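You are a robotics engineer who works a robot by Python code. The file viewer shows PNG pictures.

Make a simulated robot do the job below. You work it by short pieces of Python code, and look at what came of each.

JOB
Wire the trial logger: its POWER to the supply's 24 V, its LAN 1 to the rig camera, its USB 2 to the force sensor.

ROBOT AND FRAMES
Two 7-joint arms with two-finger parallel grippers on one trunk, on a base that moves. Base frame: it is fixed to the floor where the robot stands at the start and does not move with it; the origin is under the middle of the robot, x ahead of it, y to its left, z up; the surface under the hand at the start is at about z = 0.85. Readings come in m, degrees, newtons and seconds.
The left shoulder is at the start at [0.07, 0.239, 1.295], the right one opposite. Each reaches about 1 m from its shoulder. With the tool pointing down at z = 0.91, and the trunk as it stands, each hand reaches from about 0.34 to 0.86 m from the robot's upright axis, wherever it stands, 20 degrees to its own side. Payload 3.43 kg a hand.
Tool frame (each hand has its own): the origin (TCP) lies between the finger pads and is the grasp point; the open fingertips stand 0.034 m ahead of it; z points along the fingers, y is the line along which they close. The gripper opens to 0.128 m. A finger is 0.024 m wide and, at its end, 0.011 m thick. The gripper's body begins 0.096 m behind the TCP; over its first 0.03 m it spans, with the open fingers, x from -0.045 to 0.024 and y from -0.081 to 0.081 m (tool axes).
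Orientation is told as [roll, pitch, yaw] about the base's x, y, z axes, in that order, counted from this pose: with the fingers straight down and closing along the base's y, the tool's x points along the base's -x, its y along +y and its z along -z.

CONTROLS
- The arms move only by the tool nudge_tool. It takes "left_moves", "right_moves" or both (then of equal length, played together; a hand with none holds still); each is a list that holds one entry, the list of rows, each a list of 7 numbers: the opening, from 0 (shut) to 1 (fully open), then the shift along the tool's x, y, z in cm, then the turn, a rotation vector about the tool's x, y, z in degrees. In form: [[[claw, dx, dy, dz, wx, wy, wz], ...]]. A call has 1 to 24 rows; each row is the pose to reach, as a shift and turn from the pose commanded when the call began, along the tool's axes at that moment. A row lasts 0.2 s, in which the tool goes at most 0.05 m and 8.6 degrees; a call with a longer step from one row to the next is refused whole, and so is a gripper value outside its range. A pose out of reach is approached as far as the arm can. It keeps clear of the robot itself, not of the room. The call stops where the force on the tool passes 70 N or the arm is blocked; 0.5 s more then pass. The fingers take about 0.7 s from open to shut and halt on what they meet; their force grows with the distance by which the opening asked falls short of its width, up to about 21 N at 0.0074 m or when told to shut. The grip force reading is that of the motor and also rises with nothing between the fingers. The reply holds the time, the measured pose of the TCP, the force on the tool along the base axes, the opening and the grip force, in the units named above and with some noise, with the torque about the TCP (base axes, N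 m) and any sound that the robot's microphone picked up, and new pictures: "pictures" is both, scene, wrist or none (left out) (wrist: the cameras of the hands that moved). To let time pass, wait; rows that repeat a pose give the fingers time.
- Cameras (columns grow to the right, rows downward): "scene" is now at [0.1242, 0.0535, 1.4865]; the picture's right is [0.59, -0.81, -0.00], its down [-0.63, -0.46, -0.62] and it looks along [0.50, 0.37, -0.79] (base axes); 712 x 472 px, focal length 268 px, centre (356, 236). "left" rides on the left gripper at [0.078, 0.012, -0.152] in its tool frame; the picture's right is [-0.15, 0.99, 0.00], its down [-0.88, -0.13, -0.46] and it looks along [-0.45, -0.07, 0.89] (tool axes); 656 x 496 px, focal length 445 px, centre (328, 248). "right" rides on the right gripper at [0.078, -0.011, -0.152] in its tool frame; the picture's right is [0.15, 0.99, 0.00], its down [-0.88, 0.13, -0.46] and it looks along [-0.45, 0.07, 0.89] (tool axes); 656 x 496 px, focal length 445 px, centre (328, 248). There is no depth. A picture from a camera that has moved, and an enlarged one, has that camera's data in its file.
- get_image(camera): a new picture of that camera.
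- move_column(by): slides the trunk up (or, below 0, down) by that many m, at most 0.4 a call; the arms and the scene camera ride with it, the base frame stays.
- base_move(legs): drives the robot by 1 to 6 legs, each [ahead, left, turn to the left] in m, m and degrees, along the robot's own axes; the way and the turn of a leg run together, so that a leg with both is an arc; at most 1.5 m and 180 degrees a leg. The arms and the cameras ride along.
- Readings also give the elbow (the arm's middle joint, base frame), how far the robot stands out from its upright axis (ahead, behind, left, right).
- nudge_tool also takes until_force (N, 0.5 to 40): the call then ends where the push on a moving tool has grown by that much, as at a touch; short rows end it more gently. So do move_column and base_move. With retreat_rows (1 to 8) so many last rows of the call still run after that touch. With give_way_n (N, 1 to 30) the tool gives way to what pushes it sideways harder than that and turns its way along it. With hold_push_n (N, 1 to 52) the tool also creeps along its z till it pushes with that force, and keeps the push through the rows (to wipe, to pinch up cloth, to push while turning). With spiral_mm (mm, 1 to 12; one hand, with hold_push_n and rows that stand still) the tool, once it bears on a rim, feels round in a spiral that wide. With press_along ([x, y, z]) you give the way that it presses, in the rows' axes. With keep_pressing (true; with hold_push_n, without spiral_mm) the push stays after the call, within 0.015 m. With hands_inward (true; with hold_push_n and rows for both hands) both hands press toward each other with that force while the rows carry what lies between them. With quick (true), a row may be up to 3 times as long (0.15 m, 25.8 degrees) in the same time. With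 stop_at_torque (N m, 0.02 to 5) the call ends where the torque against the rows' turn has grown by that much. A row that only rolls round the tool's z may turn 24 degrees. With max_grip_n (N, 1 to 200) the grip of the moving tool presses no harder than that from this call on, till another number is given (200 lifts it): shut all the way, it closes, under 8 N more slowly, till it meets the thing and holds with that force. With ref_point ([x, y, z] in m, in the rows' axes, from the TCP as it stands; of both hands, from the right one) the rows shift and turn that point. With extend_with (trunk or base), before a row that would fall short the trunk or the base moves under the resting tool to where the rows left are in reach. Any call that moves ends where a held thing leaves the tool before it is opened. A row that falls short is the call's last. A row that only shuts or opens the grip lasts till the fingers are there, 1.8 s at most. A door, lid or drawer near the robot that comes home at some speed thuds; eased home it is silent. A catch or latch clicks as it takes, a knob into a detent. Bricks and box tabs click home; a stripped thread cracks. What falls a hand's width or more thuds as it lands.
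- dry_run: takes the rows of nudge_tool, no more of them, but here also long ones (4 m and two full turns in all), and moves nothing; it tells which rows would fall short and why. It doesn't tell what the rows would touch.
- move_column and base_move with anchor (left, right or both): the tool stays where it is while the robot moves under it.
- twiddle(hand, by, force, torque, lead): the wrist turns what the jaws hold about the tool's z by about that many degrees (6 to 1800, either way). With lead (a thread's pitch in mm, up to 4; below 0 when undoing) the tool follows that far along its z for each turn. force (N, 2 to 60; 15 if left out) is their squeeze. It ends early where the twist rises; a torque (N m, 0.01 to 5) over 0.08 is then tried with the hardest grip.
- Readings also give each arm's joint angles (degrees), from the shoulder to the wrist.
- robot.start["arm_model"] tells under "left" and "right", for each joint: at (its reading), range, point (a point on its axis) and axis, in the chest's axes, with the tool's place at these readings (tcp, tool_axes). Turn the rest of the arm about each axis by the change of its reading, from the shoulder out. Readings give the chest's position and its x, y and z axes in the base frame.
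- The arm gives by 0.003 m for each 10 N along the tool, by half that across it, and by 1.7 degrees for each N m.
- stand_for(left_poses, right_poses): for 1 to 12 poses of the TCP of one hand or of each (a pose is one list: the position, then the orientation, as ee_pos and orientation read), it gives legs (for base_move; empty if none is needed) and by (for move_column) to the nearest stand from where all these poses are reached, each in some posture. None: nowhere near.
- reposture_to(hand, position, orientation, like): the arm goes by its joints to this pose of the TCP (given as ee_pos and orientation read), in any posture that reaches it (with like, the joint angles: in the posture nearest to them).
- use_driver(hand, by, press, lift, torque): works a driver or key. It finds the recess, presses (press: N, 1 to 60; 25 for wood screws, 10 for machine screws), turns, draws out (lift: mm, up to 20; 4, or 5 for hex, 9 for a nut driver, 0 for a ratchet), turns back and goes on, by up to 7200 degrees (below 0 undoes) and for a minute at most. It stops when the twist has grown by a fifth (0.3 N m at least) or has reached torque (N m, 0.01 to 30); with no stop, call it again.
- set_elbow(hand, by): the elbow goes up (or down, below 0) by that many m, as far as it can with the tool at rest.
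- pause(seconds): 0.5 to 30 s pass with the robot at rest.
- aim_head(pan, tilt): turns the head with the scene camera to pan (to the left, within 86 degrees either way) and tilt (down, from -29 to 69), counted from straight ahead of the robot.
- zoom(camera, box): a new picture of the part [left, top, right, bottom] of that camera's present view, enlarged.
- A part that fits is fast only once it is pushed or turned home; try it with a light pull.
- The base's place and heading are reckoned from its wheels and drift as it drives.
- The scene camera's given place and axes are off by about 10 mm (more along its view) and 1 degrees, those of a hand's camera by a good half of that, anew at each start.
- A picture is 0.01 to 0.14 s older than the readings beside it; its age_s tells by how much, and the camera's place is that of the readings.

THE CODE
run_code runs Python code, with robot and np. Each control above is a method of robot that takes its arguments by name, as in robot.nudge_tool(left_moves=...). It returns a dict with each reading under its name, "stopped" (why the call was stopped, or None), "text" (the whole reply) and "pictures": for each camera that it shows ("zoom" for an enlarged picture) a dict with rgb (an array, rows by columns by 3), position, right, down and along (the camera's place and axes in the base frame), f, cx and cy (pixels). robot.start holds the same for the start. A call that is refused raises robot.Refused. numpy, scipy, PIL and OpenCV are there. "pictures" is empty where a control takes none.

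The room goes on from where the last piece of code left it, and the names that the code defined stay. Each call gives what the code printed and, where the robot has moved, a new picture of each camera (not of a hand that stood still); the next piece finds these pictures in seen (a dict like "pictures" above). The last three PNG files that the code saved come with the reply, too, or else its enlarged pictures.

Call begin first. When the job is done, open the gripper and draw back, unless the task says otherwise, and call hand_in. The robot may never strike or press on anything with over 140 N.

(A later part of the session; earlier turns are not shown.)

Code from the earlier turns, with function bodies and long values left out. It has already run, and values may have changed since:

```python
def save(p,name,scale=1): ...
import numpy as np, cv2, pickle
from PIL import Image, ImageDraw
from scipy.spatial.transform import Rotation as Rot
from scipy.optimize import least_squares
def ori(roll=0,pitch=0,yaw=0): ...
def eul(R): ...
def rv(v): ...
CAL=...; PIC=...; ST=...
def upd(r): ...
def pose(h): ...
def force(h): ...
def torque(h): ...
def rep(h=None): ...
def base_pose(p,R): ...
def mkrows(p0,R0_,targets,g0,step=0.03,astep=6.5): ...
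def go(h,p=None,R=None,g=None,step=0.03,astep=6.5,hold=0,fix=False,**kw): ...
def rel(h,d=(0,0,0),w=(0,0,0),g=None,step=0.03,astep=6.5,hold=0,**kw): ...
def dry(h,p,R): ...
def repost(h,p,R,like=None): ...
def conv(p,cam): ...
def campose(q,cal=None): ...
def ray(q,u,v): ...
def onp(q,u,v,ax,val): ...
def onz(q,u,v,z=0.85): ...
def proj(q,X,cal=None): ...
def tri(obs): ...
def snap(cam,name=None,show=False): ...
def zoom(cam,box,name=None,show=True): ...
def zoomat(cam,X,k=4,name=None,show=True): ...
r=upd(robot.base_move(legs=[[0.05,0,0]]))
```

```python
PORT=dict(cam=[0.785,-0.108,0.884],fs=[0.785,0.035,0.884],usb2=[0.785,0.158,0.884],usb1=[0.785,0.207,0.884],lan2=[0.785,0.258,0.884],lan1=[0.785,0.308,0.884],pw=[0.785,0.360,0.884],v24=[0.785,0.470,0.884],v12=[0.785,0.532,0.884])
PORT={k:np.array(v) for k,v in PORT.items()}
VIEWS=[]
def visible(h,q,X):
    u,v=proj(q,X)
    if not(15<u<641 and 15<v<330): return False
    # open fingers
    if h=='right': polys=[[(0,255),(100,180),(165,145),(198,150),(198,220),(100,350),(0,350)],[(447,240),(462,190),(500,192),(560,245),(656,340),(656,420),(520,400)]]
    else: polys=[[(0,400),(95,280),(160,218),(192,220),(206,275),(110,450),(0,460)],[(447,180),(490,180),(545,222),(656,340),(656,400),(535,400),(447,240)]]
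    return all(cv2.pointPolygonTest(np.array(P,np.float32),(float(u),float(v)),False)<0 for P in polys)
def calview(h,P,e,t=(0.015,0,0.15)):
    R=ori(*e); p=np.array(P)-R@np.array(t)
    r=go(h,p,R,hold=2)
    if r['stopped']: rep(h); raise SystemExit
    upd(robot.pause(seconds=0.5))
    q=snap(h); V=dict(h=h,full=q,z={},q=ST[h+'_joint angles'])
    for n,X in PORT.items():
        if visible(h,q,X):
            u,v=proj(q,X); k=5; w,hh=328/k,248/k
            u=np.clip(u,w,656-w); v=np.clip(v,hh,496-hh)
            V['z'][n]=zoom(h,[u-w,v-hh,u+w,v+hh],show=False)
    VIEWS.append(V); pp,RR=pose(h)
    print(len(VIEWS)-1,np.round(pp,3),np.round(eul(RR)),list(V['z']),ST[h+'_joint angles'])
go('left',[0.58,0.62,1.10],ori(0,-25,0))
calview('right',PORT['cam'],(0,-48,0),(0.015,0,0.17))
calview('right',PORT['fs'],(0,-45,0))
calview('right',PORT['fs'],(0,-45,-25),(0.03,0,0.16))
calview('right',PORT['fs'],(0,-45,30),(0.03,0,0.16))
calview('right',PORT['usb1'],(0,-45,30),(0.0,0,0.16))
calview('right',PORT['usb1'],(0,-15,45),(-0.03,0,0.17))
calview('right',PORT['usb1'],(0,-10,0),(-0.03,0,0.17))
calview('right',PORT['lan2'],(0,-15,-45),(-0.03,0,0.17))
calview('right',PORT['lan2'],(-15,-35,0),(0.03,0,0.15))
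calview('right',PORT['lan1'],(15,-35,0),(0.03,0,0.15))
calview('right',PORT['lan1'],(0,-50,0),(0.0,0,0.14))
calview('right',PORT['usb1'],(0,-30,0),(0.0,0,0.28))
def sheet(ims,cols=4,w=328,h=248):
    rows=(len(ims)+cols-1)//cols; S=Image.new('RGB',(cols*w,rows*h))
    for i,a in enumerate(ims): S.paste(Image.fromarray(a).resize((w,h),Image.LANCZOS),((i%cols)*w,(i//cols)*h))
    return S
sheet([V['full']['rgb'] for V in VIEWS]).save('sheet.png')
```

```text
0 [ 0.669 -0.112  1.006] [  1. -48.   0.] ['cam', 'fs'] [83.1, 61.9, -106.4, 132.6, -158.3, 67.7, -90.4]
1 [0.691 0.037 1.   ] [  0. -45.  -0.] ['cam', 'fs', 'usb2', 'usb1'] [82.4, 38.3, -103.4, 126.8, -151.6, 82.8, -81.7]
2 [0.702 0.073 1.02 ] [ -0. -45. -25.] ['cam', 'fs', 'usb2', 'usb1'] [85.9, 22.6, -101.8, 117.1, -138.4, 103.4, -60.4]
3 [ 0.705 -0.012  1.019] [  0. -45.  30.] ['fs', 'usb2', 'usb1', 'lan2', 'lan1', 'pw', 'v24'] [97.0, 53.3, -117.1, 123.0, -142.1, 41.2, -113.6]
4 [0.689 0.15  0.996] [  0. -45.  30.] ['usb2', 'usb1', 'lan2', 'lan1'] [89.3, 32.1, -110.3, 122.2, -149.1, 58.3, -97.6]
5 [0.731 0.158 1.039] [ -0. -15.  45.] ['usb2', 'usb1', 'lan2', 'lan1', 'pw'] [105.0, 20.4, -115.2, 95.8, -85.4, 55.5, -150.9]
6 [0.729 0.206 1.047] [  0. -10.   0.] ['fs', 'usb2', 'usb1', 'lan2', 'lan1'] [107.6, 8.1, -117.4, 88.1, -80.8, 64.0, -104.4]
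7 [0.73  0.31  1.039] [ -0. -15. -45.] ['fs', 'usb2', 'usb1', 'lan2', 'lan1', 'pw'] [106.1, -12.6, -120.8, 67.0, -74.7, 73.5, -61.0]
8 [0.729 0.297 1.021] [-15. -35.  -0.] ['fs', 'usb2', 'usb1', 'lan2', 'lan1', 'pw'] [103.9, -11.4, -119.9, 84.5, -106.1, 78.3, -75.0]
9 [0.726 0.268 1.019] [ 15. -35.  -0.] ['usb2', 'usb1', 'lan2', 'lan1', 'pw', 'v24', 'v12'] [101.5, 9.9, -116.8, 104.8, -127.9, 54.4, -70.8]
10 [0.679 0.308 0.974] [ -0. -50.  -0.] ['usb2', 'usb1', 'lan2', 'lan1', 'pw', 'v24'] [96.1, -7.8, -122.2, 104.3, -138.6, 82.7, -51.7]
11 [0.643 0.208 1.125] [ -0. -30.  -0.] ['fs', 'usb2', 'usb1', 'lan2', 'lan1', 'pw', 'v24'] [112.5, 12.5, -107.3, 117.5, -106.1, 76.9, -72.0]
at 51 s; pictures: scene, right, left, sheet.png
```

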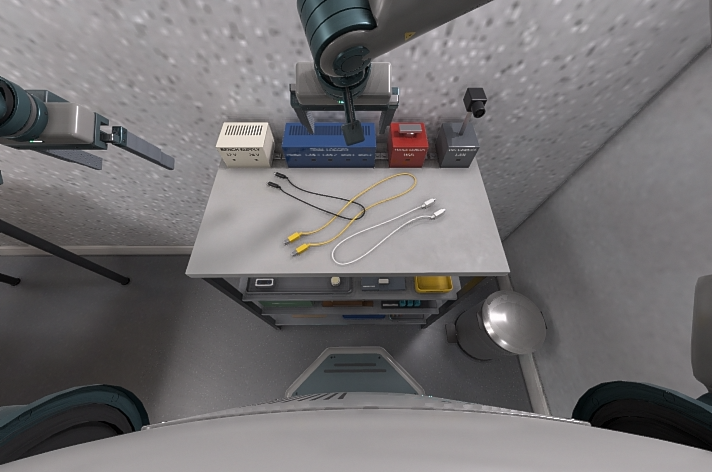

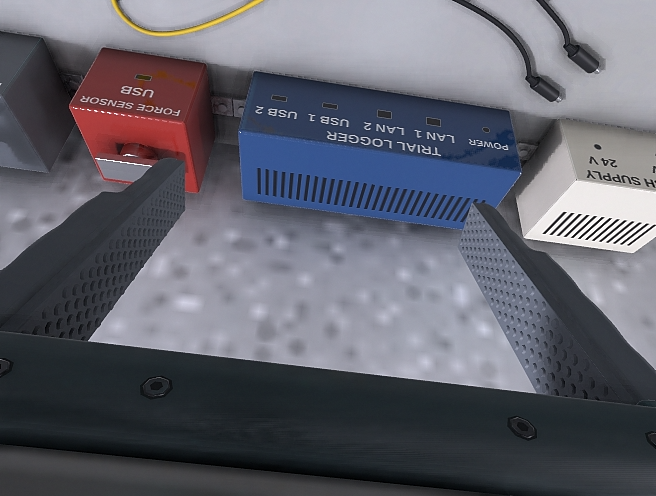

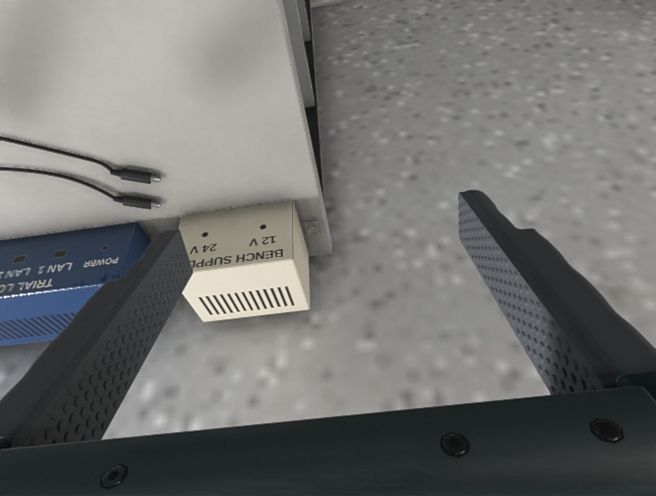

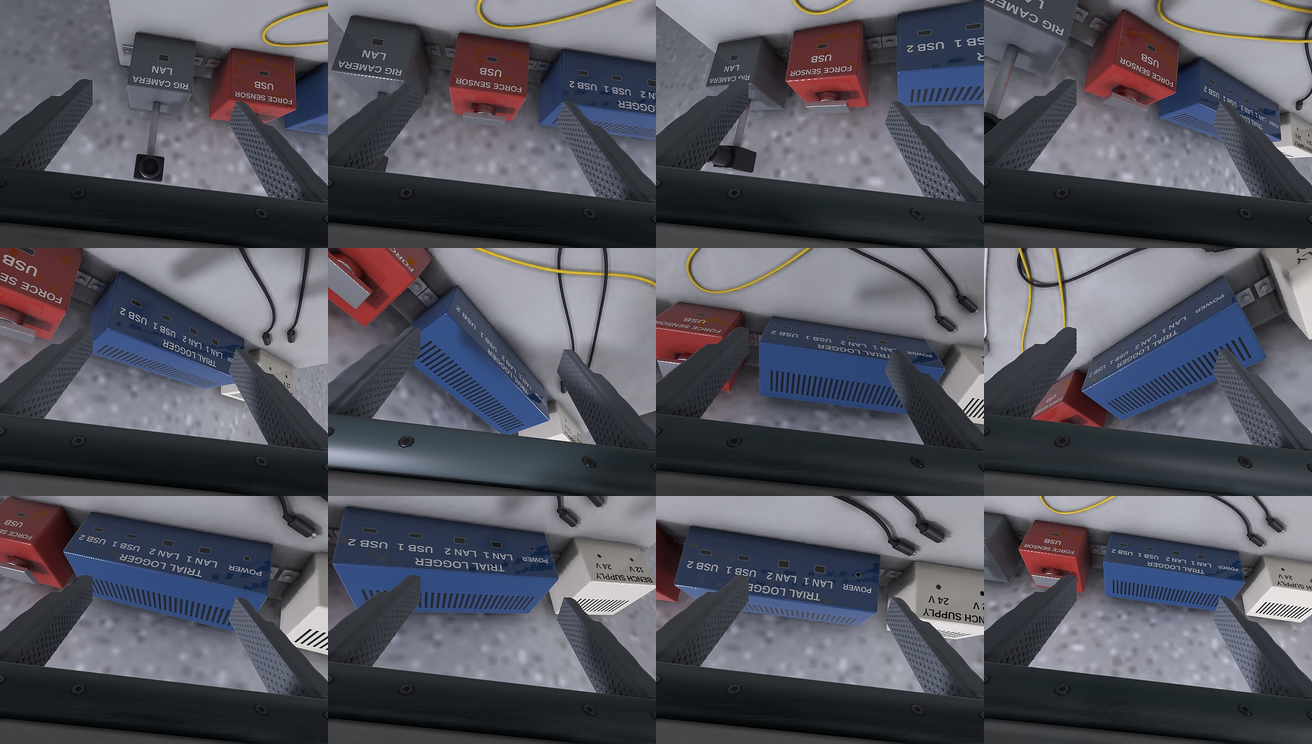

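```python
go('right',[0.58,-0.15,1.12],ori(0,-25,0)); rep('right')
n0=len(VIEWS)
calview('left',PORT['v24'],(0,-45,0))
calview('left',PORT['v24'],(0,-45,25),(0.03,0,0.16))
calview('left',PORT['v24'],(0,-45,-30),(0.03,0,0.16))
calview('left',PORT['pw'],(0,-15,-45),(-0.03,0,0.17))
calview('left',PORT['pw'],(0,-10,0),(-0.03,0,0.17))
calview('left',PORT['lan1'],(0,-15,45),(-0.03,0,0.17))
calview('left',PORT['lan1'],(15,-35,0),(0.03,0,0.15))
calview('left',PORT['lan2'],(-15,-35,0),(0.03,0,0.15))
calview('left',PORT['usb1'],(0,-45,-30),(0.0,0,0.16))
calview('left',PORT['usb2'],(0,-50,0),(0.0,0,0.14))
calview('left',PORT['lan1'],(0,-30,0),(0.0,0,0.28))
sheet([V['full']['rgb'] for V in VIEWS[n0:]]).save('sheet.png')
def rectify(q,C,half=(0.016,0.012),res=0.0001):
    nb,nz=int(round(2*half[0]/res)),int(round(2*half[1]/res))
    bb,zz=np.meshgrid(C[1]+half[0]-(np.arange(nb)+.5)*res,C[2]+half[1]-(np.arange(nz)+.5)*res)
    X=np.stack([np.full_like(bb,C[0]),bb,zz],-1); uv=proj(q,X).astype(np.float32)
    return cv2.remap(q['rgb'],uv[...,0]-0.5,uv[...,1]-0.5,cv2.INTER_LINEAR),X
ims=[rectify(q,PORT[n],(0.024,0.018),0.00015)[0] for V in VIEWS for n,q in V['z'].items()]
sheet(ims,12,120,90).save('rect.png')
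```

```text
right p [ 0.5812 -0.1499  1.1227] e [ -0.  -25.1   0.3] F [-0.6  1.2  0.2] T [ 0.05 -0.02  0.  ] w 0.1281 gf 0.1 q [122.6, 68.1, -119.5, 136.6, -104.8, 72.5, -110.2] stop None
  >> right joints allow a turn about the tool's z of: [280.0, -60.0]
12 [0.689 0.473 1.004] [  0. -45.  -0.] ['lan2', 'lan1', 'pw', 'v24', 'v12'] [-66.3, 134.3, 34.7, 129.1, 22.2, -56.8, 114.5]
13 [0.697 0.447 1.012] [ -0. -45.  16.] ['lan1', 'pw', 'v24', 'v12'] [-66.2, 146.7, 36.5, 127.5, 34.0, -68.7, 130.8]
14 [0.707 0.517 1.018] [  0. -45. -30.] ['fs', 'usb2', 'usb1', 'lan2', 'lan1', 'pw', 'v24', 'v12'] [-53.6, 127.4, 18.8, 116.8, 10.6, -13.3, 96.4]
15 [0.734 0.411 1.042] [ -0. -15. -45.] ['usb2', 'usb1', 'lan2', 'lan1', 'pw', 'v24'] [-59.7, 146.4, 38.2, 100.3, 112.3, -39.6, 3.5]
16 [0.73  0.38  1.045] [ -1. -12. -18.] ['fs', 'lan2', 'lan1', 'pw', 'v24', 'v12'] [-66.0, 146.5, 51.8, 101.9, 97.2, -53.9, 44.9]
17 [0.729 0.38  1.044] [ -0. -12. -17.] ['lan2', 'lan1', 'pw', 'v24', 'v12'] [-65.8, 146.8, 51.6, 102.2, 97.0, -53.9, 46.6]
18 [0.727 0.379 1.045] [ -0. -13. -16.] ['lan2', 'lan1', 'pw', 'v24', 'v12'] [-66.1, 146.5, 52.1, 103.1, 94.8, -53.9, 48.9]
19 [0.725 0.346 1.038] [ -5. -22. -11.] ['fs', 'usb2', 'usb1', 'lan2', 'lan1', 'pw', 'v24'] [-66.5, 146.4, 50.4, 109.9, 79.5, -44.5, 68.4]
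20 [0.721 0.338 1.033] [ -5. -25. -12.] ['fs', 'usb2', 'usb1', 'lan2', 'lan1', 'pw', 'v24'] [-66.2, 146.5, 49.4, 112.1, 74.4, -42.6, 71.8]
21 [0.721 0.339 1.033] [ -5. -25. -12.] ['fs', 'usb2', 'usb1', 'lan2', 'lan1', 'pw', 'v24'] [-66.1, 146.5, 49.4, 112.2, 74.3, -42.7, 72.0]
22 [0.656 0.311 1.112] [ -1. -29.  -2.] ['fs', 'usb2', 'usb1', 'lan2', 'lan1', 'pw', 'v24', 'v12'] [-66.2, 146.6, 65.8, 126.8, 68.7, -69.8, 96.8]
at 77 s; pictures: scene, right, left, sheet.png, rect.png
```

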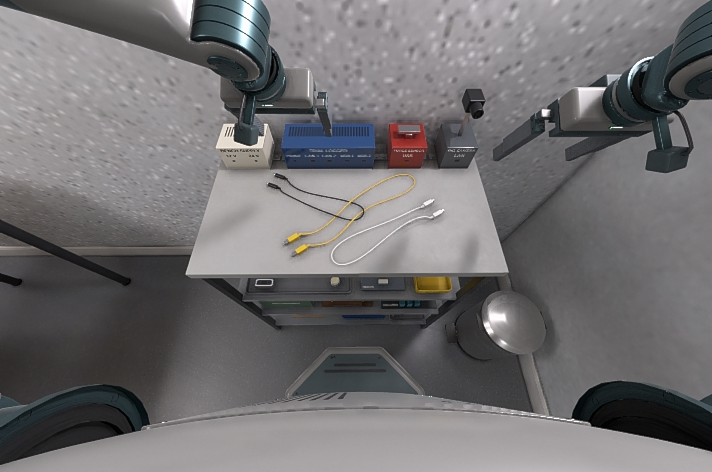

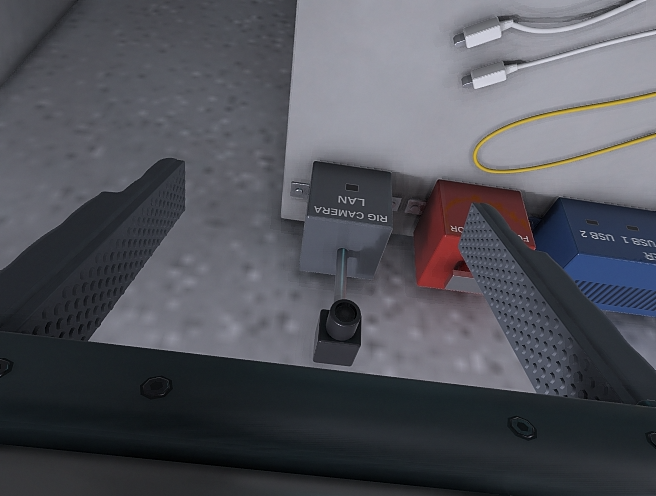

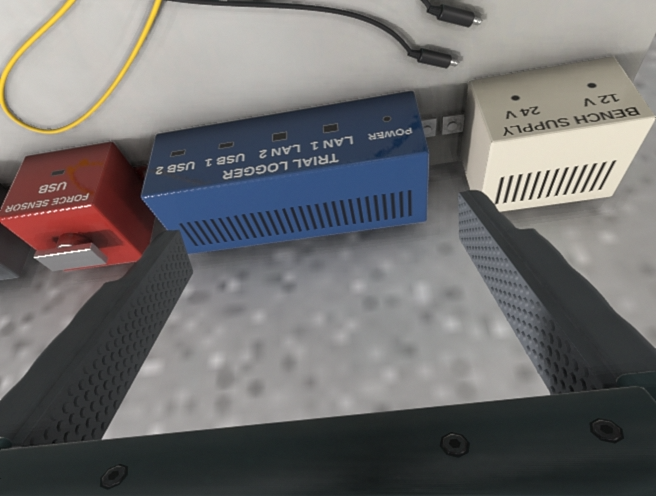

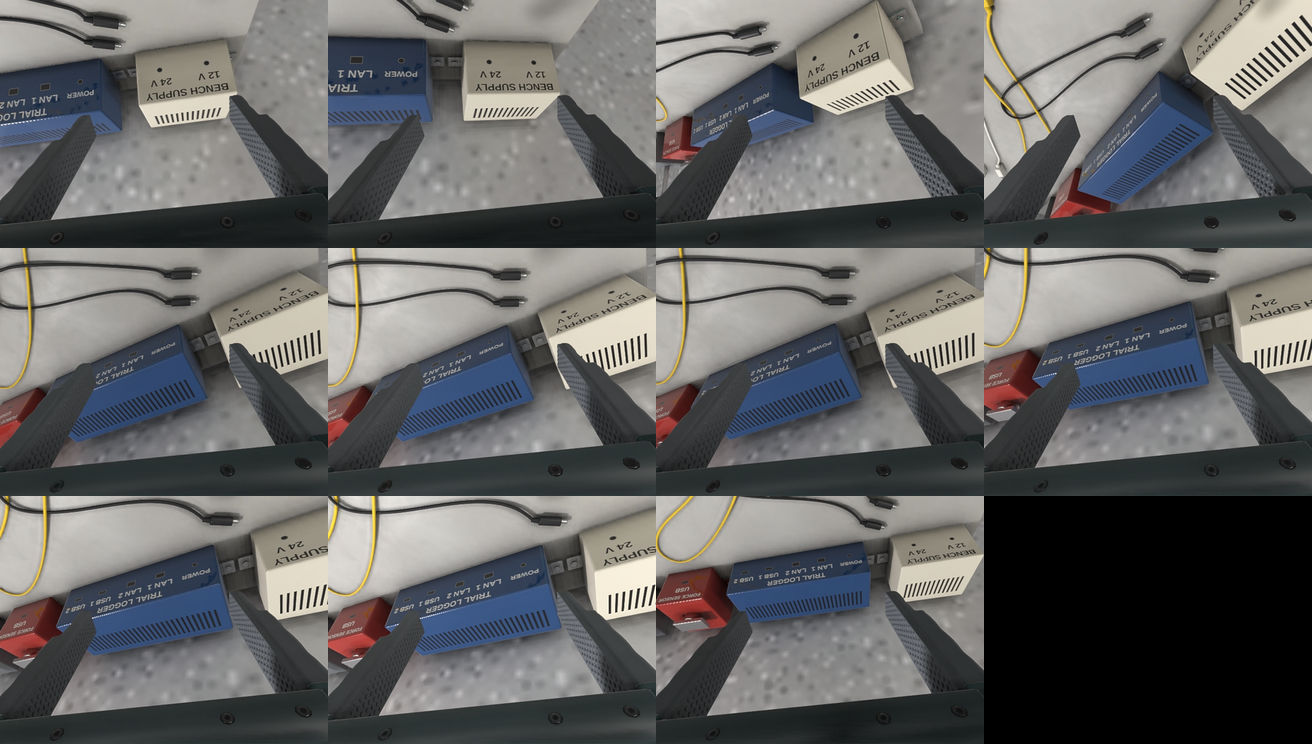

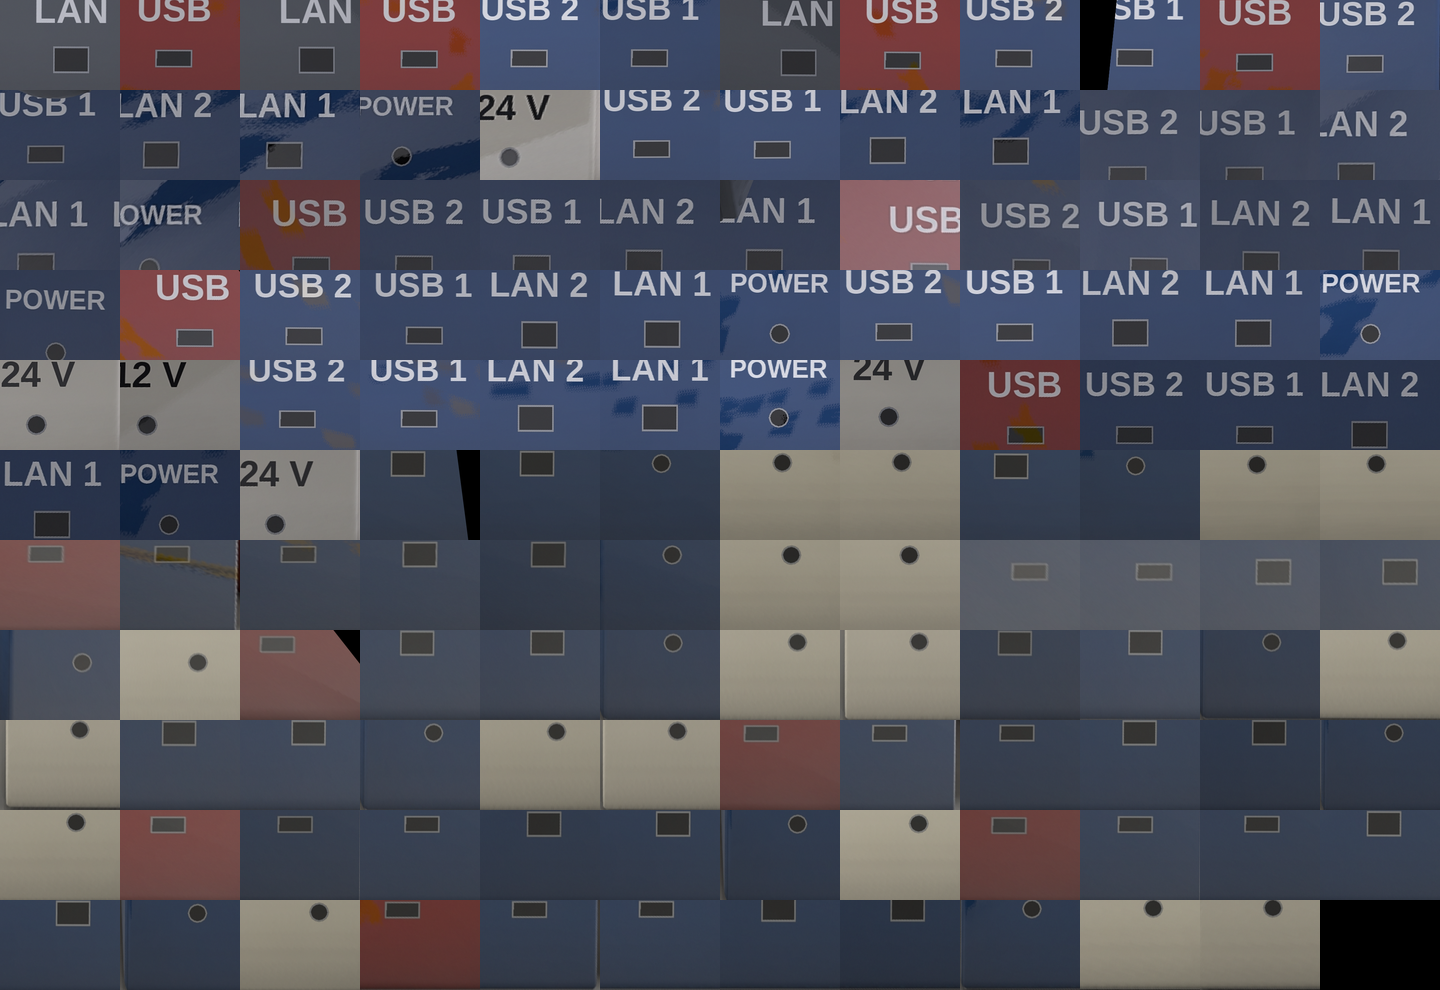

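```python
lib2=r'''
def rectify(q,C,half=(0.016,0.012),res=0.0001):
    nb,nz=int(round(2*half[0]/res)),int(round(2*half[1]/res))
    bb,zz=np.meshgrid(C[1]+half[0]-(np.arange(nb)+.5)*res,C[2]+half[1]-(np.arange(nz)+.5)*res)
    X=np.stack([np.full_like(bb,C[0]),bb,zz],-1); uv=proj(q,X).astype(np.float32)
    return cv2.remap(q['rgb'],uv[...,0]-0.5,uv[...,1]-0.5,cv2.INTER_LINEAR),X
KIND=dict(cam='lan',lan1='lan',lan2='lan',fs='usb',usb1='usb',usb2='usb',pw='dc',v24='dcw',v12='dcw')
def templ(kind,res=0.0001):
    hw,hh=dict(lan=(6.9,5.05),usb=(7.0,3.05),dc=(3.6,3.6),dcw=(3.6,3.6))[kind]
    nx,ny=int((hw+1.2)*1e-3/res),int((hh+1.2)*1e-3/res)
    x,y=np.meshgrid(np.arange(-nx,nx+1)*res*1e3,np.arange(-ny,ny+1)*res*1e3)
    d=np.maximum(abs(x)-hw,abs(y)-hh) if kind in('lan','usb') else np.hypot(x,y)-hw
    T=np.exp(-(d/0.35)**2)+0.15*(d>0) if kind!='dcw' else 1/(1+np.exp(-d/0.2))
    return T.astype(np.float32)
def findport(q,n,C=None,half=(0.024,0.024)):
    C=PORT[n] if C is None else C
    im,X=rectify(q,C,half); g=im.astype(np.float32)
    g=g[...,1] if n=='fs' else g[...,0]
    T=templ(KIND[n]); M=cv2.matchTemplate(g,T,cv2.TM_CCOEFF_NORMED)
    _,s,_,(x,y)=cv2.minMaxLoc(M); P=X[y+T.shape[0]//2,x+T.shape[1]//2]
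    return proj(q,P),s,P
'''
open('lib2.py','w').write(lib2); exec(lib2)
def collect(half=(0.024,0.024)):
    O=[]
    for i,V in enumerate(VIEWS):
        for n,q in V['z'].items():
            uv,s,P=findport(q,n,half=half); O.append((i,n,q,uv,s))
    return O
OBS=collect(); print(np.round(sorted(o[4] for o in OBS),2))
names=list(PORT)
def fit(OBS,verbose=True):
    nv=len(VIEWS)
    def res(x,full=False):
        cal={'left':x[:6],'right':x[6:12]}; P=x[12:12+27].reshape(-1,3); dv=x[39:].reshape(-1,6); out=[]
        for i,n,q,uv,s in OBS:
            c=cal[q['cam']]+dv[i]
            out.append((proj(q,P[names.index(n)],c)-uv)*445/q['f'])
        out=np.array(out)
        if full: return out
        return np.concatenate([out.ravel()/0.25,x[:3]/0.006,x[3:6]/0.012,x[6:9]/0.006,x[9:12]/0.012,(dv[:,:3]/0.0003).ravel(),(dv[:,3:]/0.0012).ravel()])
    x0=np.concatenate([CAL.get('left',np.zeros(6)),CAL.get('right',np.zeros(6)),np.array([PORT[n] for n in names]).ravel(),np.zeros(nv*6)])
    s=least_squares(res,x0,loss='soft_l1',f_scale=2,x_scale=0.001)
    e=res(s.x,True); C=np.linalg.inv(s.jac.T@s.jac); sd=np.sqrt(np.diag(C))
    if verbose:
        print('rms',np.sqrt((e**2).mean()),'max',abs(e).max())
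        print('L',s.x[:3]*1e3,np.degrees(s.x[3:6]),sd[:3]*1e3); print('R',s.x[6:9]*1e3,np.degrees(s.x[9:12]),sd[6:9]*1e3)
        for j,n in enumerate(names): print(n,s.x[12+3*j:15+3*j],np.round(sd[12+3*j:15+3*j]*1e3,2))
        dv=s.x[39:].reshape(-1,6); print('view dev',dv[:,:3].std(0)*1e3,np.degrees(dv[:,3:].std(0)))
    return s.x,e
x,e=fit([o for o in OBS if o[4]>0.6])
```

```text
[0.45 0.45 0.46 0.46 0.48 0.48 0.5  0.5  0.53 0.53 0.53 0.54 0.54 0.54 0.54 0.55 0.56 0.61 0.61 0.62 0.64 0.64 0.64 0.66 0.67 0.67 0.68 0.7  0.71
 0.71 0.71 0.74 0.78 0.79 0.81 0.81 0.81 0.82 0.82 0.82 0.82 0.82 0.83 0.83 0.83 0.83 0.83 0.84 0.84 0.84 0.84 0.84 0.84 0.84 0.84 0.84 0.85 0.85
 0.85 0.85 0.85 0.85 0.85 0.85 0.86 0.86 0.86 0.86 0.86 0.87 0.87 0.87 0.87 0.87 0.87 0.87 0.87 0.87 0.87 0.88 0.88 0.88 0.88 0.88 0.89 0.89 0.89
 0.9  0.9  0.91 0.91 0.91 0.92 0.92 0.93 0.93 0.93 0.94 0.94 0.94 0.95 0.95 0.95 0.95 0.95 0.95 0.95 0.95 0.97 0.97 0.97 0.97 0.97 0.97 0.97 0.97
 0.97 0.97 0.97 0.97 0.97 0.97 0.97 0.98 0.98 0.98 0.98 0.98 0.98 0.98 0.98]
rms 0.08901019187330551 max 0.519029249628253
L [ 5.2252 -7.2396 -8.6002] [ 0.2633 -0.3034 -0.2324] [0.5975 0.859  0.5587]
R [ 1.07    2.8582 -3.3901] [-0.604  -0.2427 -0.1693] [0.5365 0.5685 0.4592]
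cam [ 0.7821 -0.1128  0.8861] [0.73 0.52 0.66]
fs [0.7818 0.0356 0.8864] [0.41 0.42 0.53]
usb2 [0.7816 0.1607 0.8867] [0.32 0.37 0.53]
usb1 [0.7815 0.2086 0.8868] [0.3  0.37 0.53]
lan2 [0.7815 0.2606 0.8868] [0.3  0.37 0.53]
lan1 [0.7815 0.3085 0.8868] [0.31 0.38 0.54]
pw [0.7814 0.3604 0.8868] [0.32 0.38 0.55]
v24 [0.7813 0.4732 0.8869] [0.37 0.43 0.58]
v12 [0.7813 0.537  0.887 ] [0.44 0.49 0.59]
view dev [0.2126 0.1881 0.3046] [0.0499 0.0652 0.0306]
at 77 s; pictures: none, as the robot has not moved
```

```python
CAL['left']=x[:6].copy(); CAL['right']=x[6:12].copy()
for j,n in enumerate(names): PORT[n]=x[12+3*j:15+3*j].copy()
go('left',[0.55,0.60,1.22],ori(0,-20,0)); rep('left'); print(ST['left_elbow'])
try:
    r=repost('left',[0.55,0.60,1.22],ori(0,-20,0),like=[120,55,-110,125,-100,70,-100]); rep('left'); print(ST['left_elbow'])
except robot.Refused as ex: print(ex)
```

```text
left p [0.5478 0.6064 1.2223] e [  0.1 -20.1   0.1] F [0.  0.1 0.2] T [-0.   -0.05  0.  ] w 0.1278 gf 0.0 q [-31.8, 103.2, 52.9, 128.7, 96.2, -85.2, 49.1] stop None
  >> left joints allow a turn about the tool's z of: [220.0, -120.0]
[-0.0025, 0.8699, 1.3894]
left p [0.5493 0.6006 1.2208] e [  0. -20.  -0.] F [0.  0.  0.1] T [-0.02 -0.03 -0.02] w 0.1278 gf 0.2 q [125.7, 78.2, -101.3, 128.7, -85.1, 91.1, -129.7] stop None
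[0.0155, 0.8729, 1.3503]
at 88 s; pictures: scene, left
```

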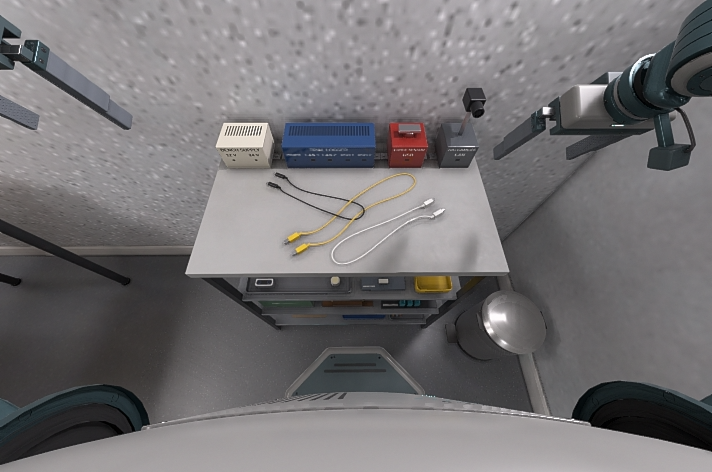

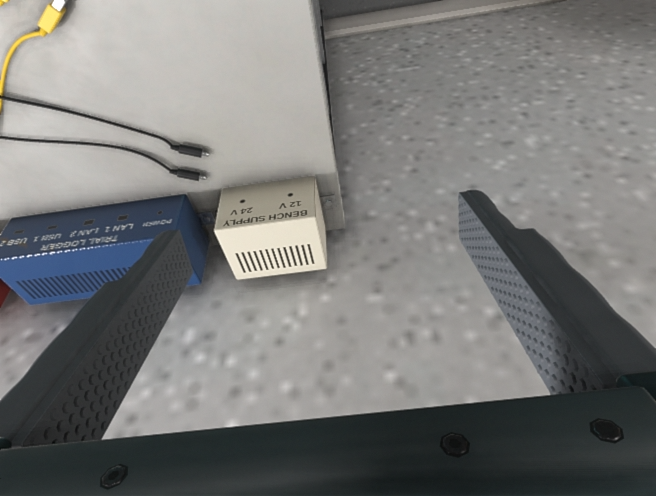

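```python
lib3=r'''
def ortho(q,C,half,z,res=None,grid=0.01,name=None):
    """top view: up = +a, left = +b"""
    if np.isscalar(half): half=(half,half)
    res=res or 2*max(half)/800
    na,nb=int(round(2*half[0]/res)),int(round(2*half[1]/res))
    bb,aa=np.meshgrid(C[1]+half[1]-(np.arange(nb)+.5)*res,C[0]+half[0]-(np.arange(na)+.5)*res)
    uv=proj(q,np.stack([aa,bb,np.full_like(aa,z)],-1)).astype(np.float32)
    im=Image.fromarray(cv2.remap(q['rgb'],uv[...,0]-.5,uv[...,1]-.5,cv2.INTER_CUBIC)); d=ImageDraw.Draw(im,'RGBA')
    if grid:
        for a in np.arange(np.ceil((C[0]-half[0])/grid),np.floor((C[0]+half[0])/grid)+1)*grid:
            y=(C[0]+half[0]-a)/res; d.line([0,y,nb,y],fill=(0,255,255,70)); d.text((2,y),'%.3f'%a,fill=(255,0,0,255))
        for b in np.arange(np.ceil((C[1]-half[1])/grid),np.floor((C[1]+half[1])/grid)+1)*grid:
            x=(C[1]+half[1]-b)/res; d.line([x,0,x,na],fill=(0,255,255,70)); d.text((x+2,2),'%.3f'%b,fill=(255,0,0,255))
    if name: im.save(name+'.png')
    return im
def front(q,C,half,res=None,grid=0.01,name=None):
    res=res or 2*max(half)/1000
    a,X=rectify(q,np.array(C),half,res); im=Image.fromarray(a); d=ImageDraw.Draw(im,'RGBA')
    for z in np.arange(np.ceil((C[2]-half[1])/grid),np.floor((C[2]+half[1])/grid)+1)*grid:
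        y=(C[2]+half[1]-z)/res; d.line([0,y,im.width,y],fill=(0,255,255,70)); d.text((2,y),'%.3f'%z,fill=(255,0,0,255))
    for b in np.arange(np.ceil((C[1]-half[0])/grid),np.floor((C[1]+half[0])/grid)+1)*grid:
        x=(C[1]+half[0]-b)/res; d.line([x,0,x,im.height],fill=(0,255,255,70)); d.text((x+2,2),'%.3f'%b,fill=(255,0,0,255))
    if name: im.save(name+'.png')
    return im
def goc(h,p,R=None,tol=0.008,**kw):
    r=go(h,p,R,**kw); pp,RR=pose(h)
    ang=0 if R is None else np.degrees(Rot.from_matrix(RR@R.T).magnitude())
    if r['stopped'] or np.linalg.norm(pp-p)>tol or ang>2.5:
        rep(h); raise RuntimeError('did not arrive')
    return r
'''
open('lib3.py','w').write(lib3); exec(lib3)
front(VIEWS[10]['full'],[0.7815,0.36,0.895],(0.2,0.06),grid=0.02,name='f1')
goc('left',[0.66,0.40,1.02],ori(0,0,0),tol=0.012,hold=2); rep('left')
q=snap('left','l2'); 
ortho(q,[0.68,0.40],0.12,0.856,grid=0.02,name='o1')
q=zoomat('left',[0.735,0.42,0.856],4,'l2z',False)
ortho(q,[0.735,0.42],0.045,0.856,name='o2')
```

```text
left p [0.6589 0.3988 1.0181] e [0.3 0.1 0.1] F [0.  0.1 0.1] T [-0.01  0.    0.01] w 0.1278 gf 0.0 q [99.5, 40.6, -108.5, 106.6, -86.7, 76.4, -115.3] stop None
  >> left joints allow a turn about the tool's z of: [50.0, -290.0]
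at 91 s; pictures: scene, left, f1.png, o1.png, o2.png
```

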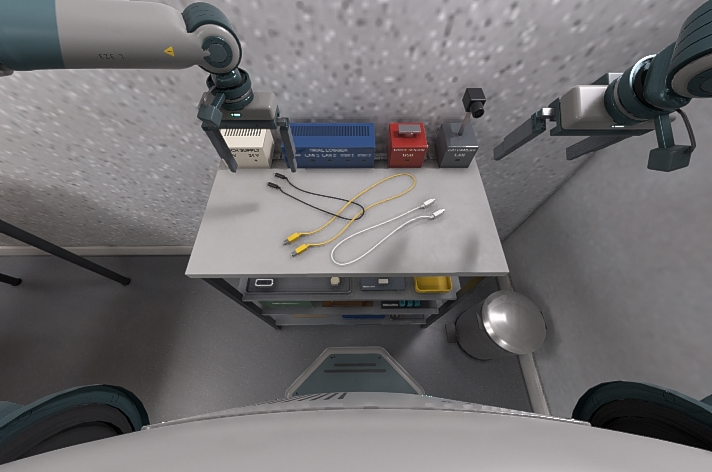

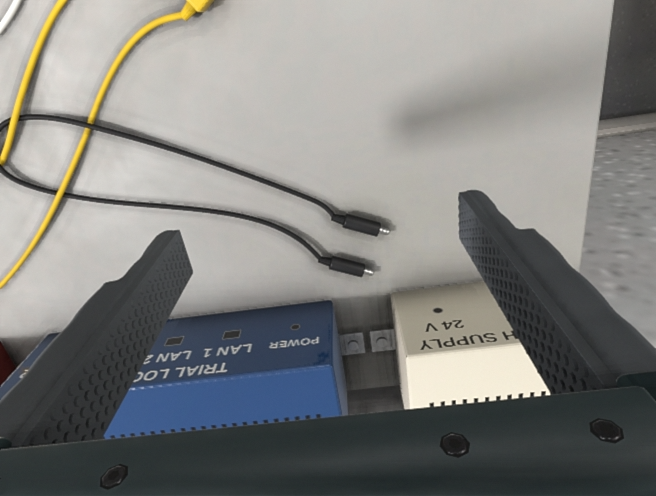

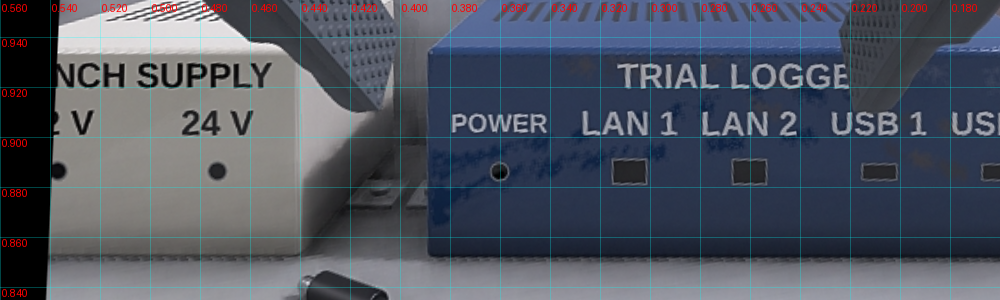

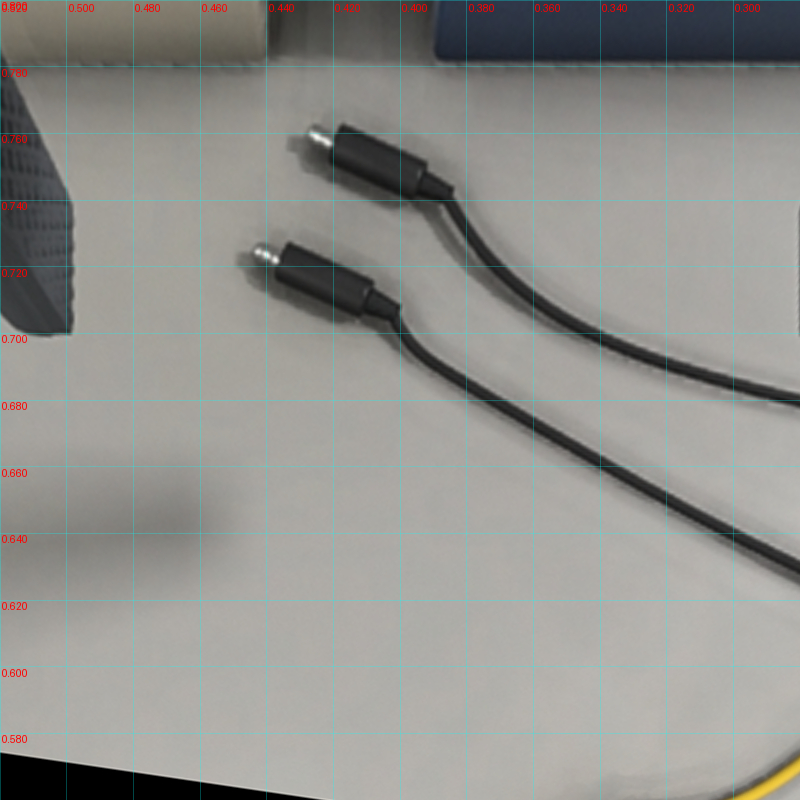

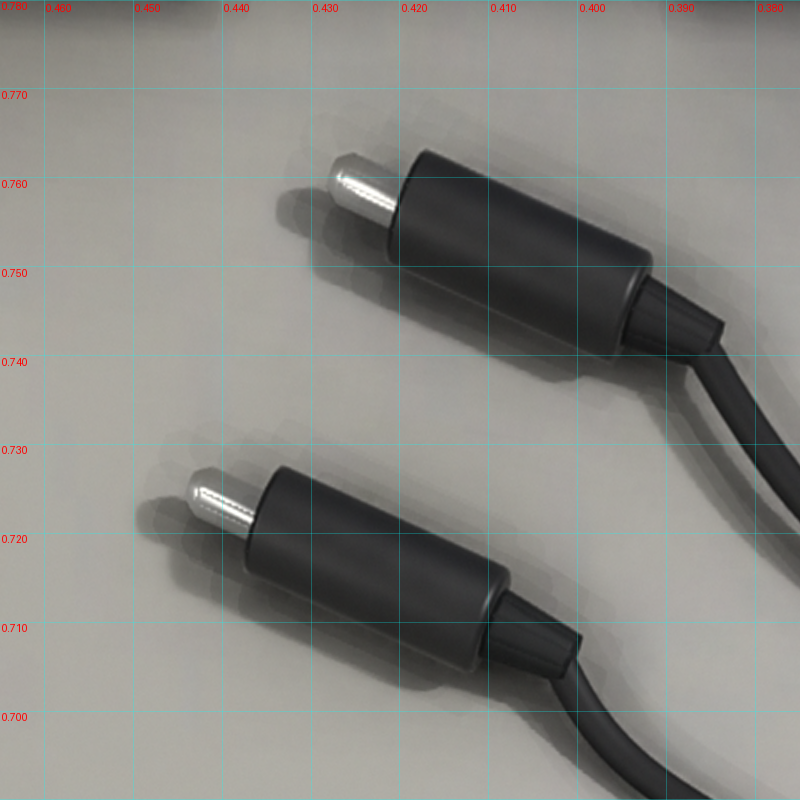

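```python
goc('left',[0.60,0.47,0.93],ori(0,0,60),g=0.0,hold=2); rep('left')
q=zoomat('scene',[0.60,0.47,1.0],2.6,'g1')
go('left',[0.60,0.47,0.897],ori(0,0,60),hold=2); rep('left')
r=rel('left',[0,0,-0.02],step=0.001,until_force=3); rep('left')
r=upd(robot.pause(seconds=1)); rep('left')
q=zoomat('scene',[0.60,0.47,0.875],6,'g2')
q=zoomat('left',[328,200],3,'g3')
rel('left',[0,0,0.03]); rep('left')
```

```text
left p [0.6029 0.4723 0.9304] e [ 0.   0.4 59.8] F [ 1.6 -0.2  0.8] T [0.   0.   0.01] w 0.0002 gf 15.3 q [91.6, 51.6, -113.0, 114.2, -98.1, 69.5, -56.2] stop None
  >> left joints allow a turn about the tool's z of: [110.0, -230.0]
left p [0.5996 0.4703 0.8967] e [-0.1 -0.1 60.2] F [ 0.8 -0.7  0. ] T [-0.02 -0.03  0.01] w 0.0002 gf 15.4 q [88.1, 50.4, -113.7, 113.2, -102.1, 67.4, -54.2] stop None
  >> left joints allow a turn about the tool's z of: [120.0, -230.0]
left p [0.5993 0.4675 0.8835] e [-0.1 -0.1 60.2] F [-0.3  0.1 -0.1] T [0.01 0.02 0.02] w 0.0002 gf 15.7 q [86.6, 49.8, -113.9, 112.3, -103.3, 66.5, -53.9] stop stopped in row 17 (left hand): the force on the tool changed by as much as was asked; the commanded pose now lies on the row's line, as far along as the tool got
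  >> left joints allow a turn about the tool's z of: [120.0, -230.0]
  >> stopped in row 17 (left hand): the force on the tool changed by as much as was asked; the commanded pose now lies on the row's line, as far along as the tool got
left p [0.5993 0.4675 0.8836] e [-0.1 -0.2 60.2] F [ 0.4  0.1 -0.1] T [ 0.01  0.04 -0.02] w 0.0002 gf 15.3 q [86.6, 49.8, -113.9, 112.3, -103.3, 66.5, -53.9] stop None
left p [0.6004 0.467  0.9147] e [-0.1 -0.2 60.2] F [-0.  -0.8  0. ] T [ 0.03 -0.03  0.02] w 0.0002 gf 15.5 q [89.2, 50.8, -112.5, 114.2, -100.7, 69.2, -54.2] stop None
  >> left joints allow a turn about the tool's z of: [120.0, -230.0]
at 101 s; pictures: scene, left, g1.png, g2.png, g3.png
```

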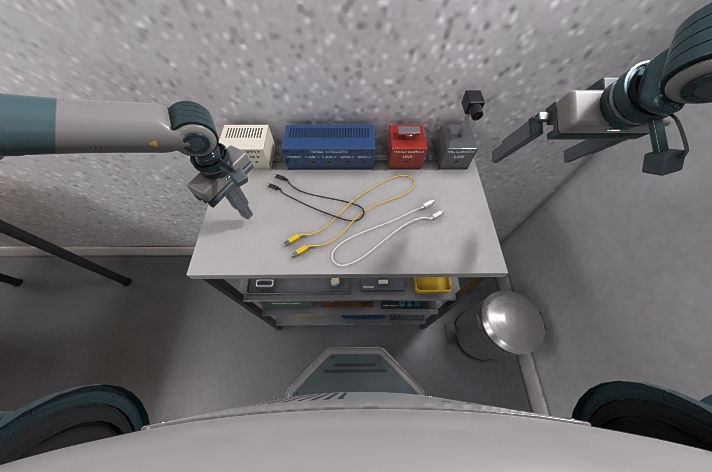

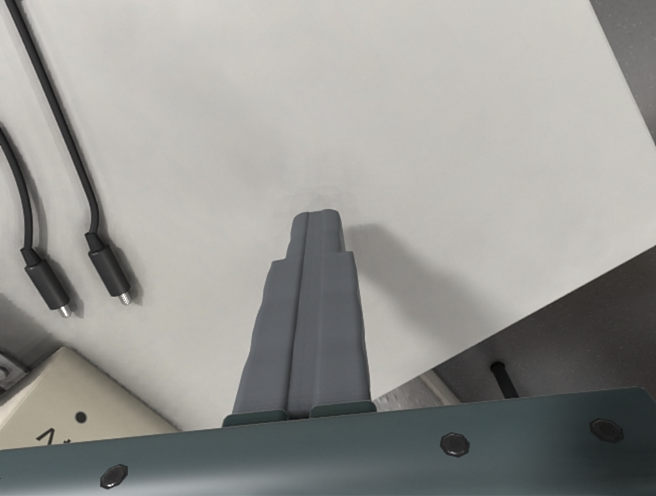

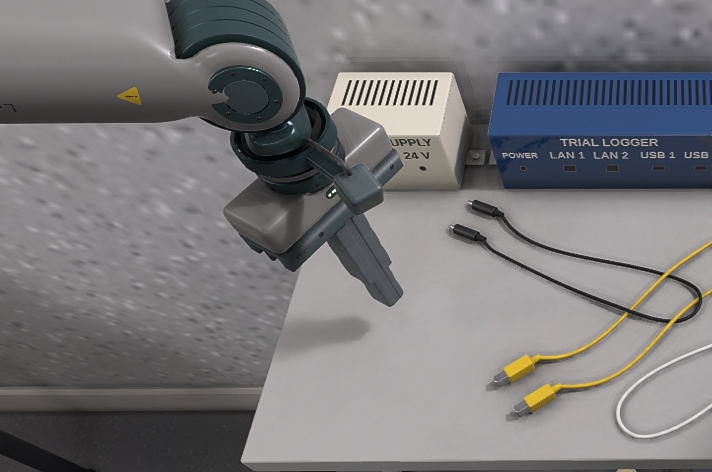

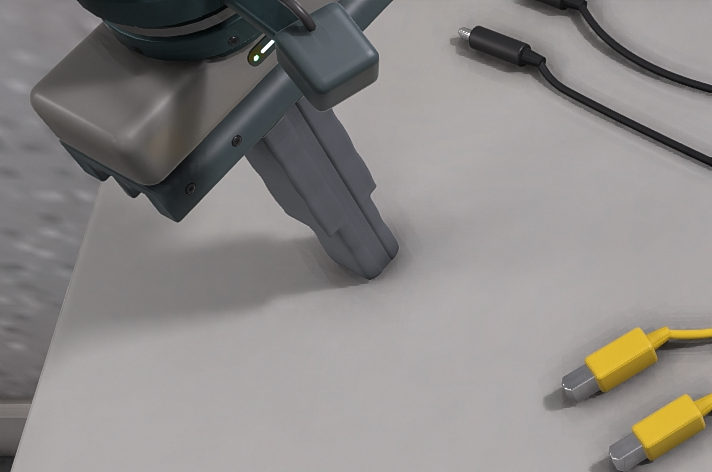

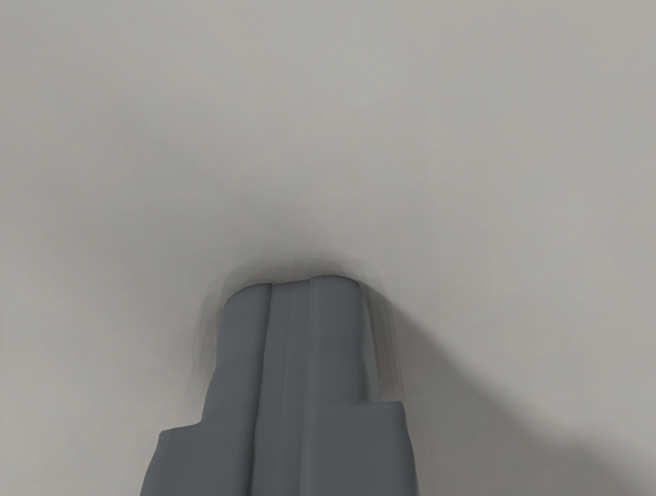

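```python
goc('left',[0.68,0.47,0.93],ori(0,-30,0),g=0.25,hold=2); rep('left')
def test(d,**kw):
    p0,R_=pose('left'); t0=ST['t']; rel('left',d,**kw); p1,R1=pose('left')
    print(np.array(d)*1e3,'->',np.round((p1-p0)*1e3,1),np.round(eul(R1),1),'chest',ST['chest position'],round(ST['t']-t0,1))
for d in ([0,0,0],[0,0,0],[0,0.001,0],[0,0.001,0],[0,-0.001,0],[0,-0.001,0],[0,0,0.001],[0,0,-0.001],[0,0,-0.001],[0.002,0,0],[0.01,0,0],[0,0,0],[-0.012,0,0],[0,0,0],[0,0,-0.01],[0,0,0],[0,0,0.01]): test(d,hold=1)
test([0.02,0,0],step=0.001,until_force=3)
test([0,0,0],hold=1)
test([-0.02,0,0],step=0.004)
test([0,0,0],hold=1)
```

```text
left p [0.6778 0.4702 0.9267] e [  0.1 -30.   -0.1] F [-0.4  0.  -0.2] T [-0.01  0.    0.  ] w 0.0322 gf 0.0 q [92.7, 51.4, -121.6, 119.9, -138.2, 58.4, -91.8] stop None
  >> left joints allow a turn about the tool's z of: [100.0, -330.0]
[0. 0. 0.] -> [-0.1 -0.2 -0.1] [  0. -30.  -0.] chest [0.0241, 0.1992, 1.2937] 0.5
[0. 0. 0.] -> [0. 0. 0.] [  0. -30.  -0.] chest [0.0241, 0.1991, 1.2937] 0.5
[0. 1. 0.] -> [2.9 0.  2.1] [  0. -30.  -0.] chest [0.0242, 0.1991, 1.2936] 0.7
[0. 1. 0.] -> [-1.3  3.1 -0.7] [  0. -30.  -0.] chest [0.0241, 0.1992, 1.2937] 0.6
[ 0. -1.  0.] -> [ 0.7 -2.6  1.2] [  0. -30.  -0.] chest [0.0242, 0.1991, 1.2937] 0.6
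[ 0. -1.  0.] -> [-1.8  0.3 -1.5] [  0. -30.  -0.] chest [0.0241, 0.1991, 1.2937] 0.6
[0. 0. 1.] -> [ 0.4 -1.1  2.2] [  0. -30.  -0.] chest [0.0241, 0.1991, 1.2937] 0.5
[ 0.  0. -1.] -> [-0.5  0.  -1.1] [  0. -30.  -0.] chest [0.0241, 0.1991, 1.2936] 0.6
[ 0.  0. -1.] -> [ 0.3 -0.2 -0.8] [  0. -30.  -0.] chest [0.0241, 0.1991, 1.2936] 0.5
[2. 0. 0.] -> [ 1.9  1.3 -0.5] [  0. -30.  -0.] chest [0.0242, 0.1991, 1.2936] 0.5
[10.  0.  0.] -> [ 9.5 -1.7  1.3] [  0.  -29.9  -0. ] chest [0.0244, 0.1991, 1.2936] 0.7
[0. 0. 0.] -> [ 0.4 -0.4  0. ] [  0. -30.  -0.] chest [0.0242, 0.1991, 1.2936] 0.5
[-12.   0.   0.] -> [-11.8   2.    0.8] [ -0.1 -30.1  -0. ] chest [0.0237, 0.1992, 1.2937] 0.7
[0. 0. 0.] -> [ 0.1 -0.  -0.3] [  0.  -29.9  -0. ] chest [0.0241, 0.1992, 1.2937] 0.5
[  0.   0. -10.] -> [ -0.4  -0.1 -11.4] [  0.  -29.9  -0. ] chest [0.0243, 0.1992, 1.2937] 0.8
[0. 0. 0.] -> [-0.2  0.1  0. ] [  0.  -29.9  -0. ] chest [0.0242, 0.1991, 1.2936] 0.4
[ 0.  0. 10.] -> [ 0.   0.8 10.7] [  0.  -29.9  -0. ] chest [0.024, 0.199, 1.2936] 0.7
[20.  0.  0.] -> [21.5 -0.3 -0.4] [  0.  -29.9  -0. ] chest [0.0231, 0.2001, 1.2913] 4.4
[0. 0. 0.] -> [0. 0. 0.] [  0.  -29.9  -0. ] chest [0.0231, 0.2001, 1.2913] 0.5
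[-20.   0.   0.] -> [-19.7  -0.8   1.4] [  0.  -29.9  -0. ] chest [0.0229, 0.2001, 1.2913] 1.4
[0. 0. 0.] -> [ 0.3 -0.8 -1.9] [  0.  -29.9  -0. ] chest [0.023, 0.2001, 1.2913] 0.5
at 121 s; pictures: scene, left
```

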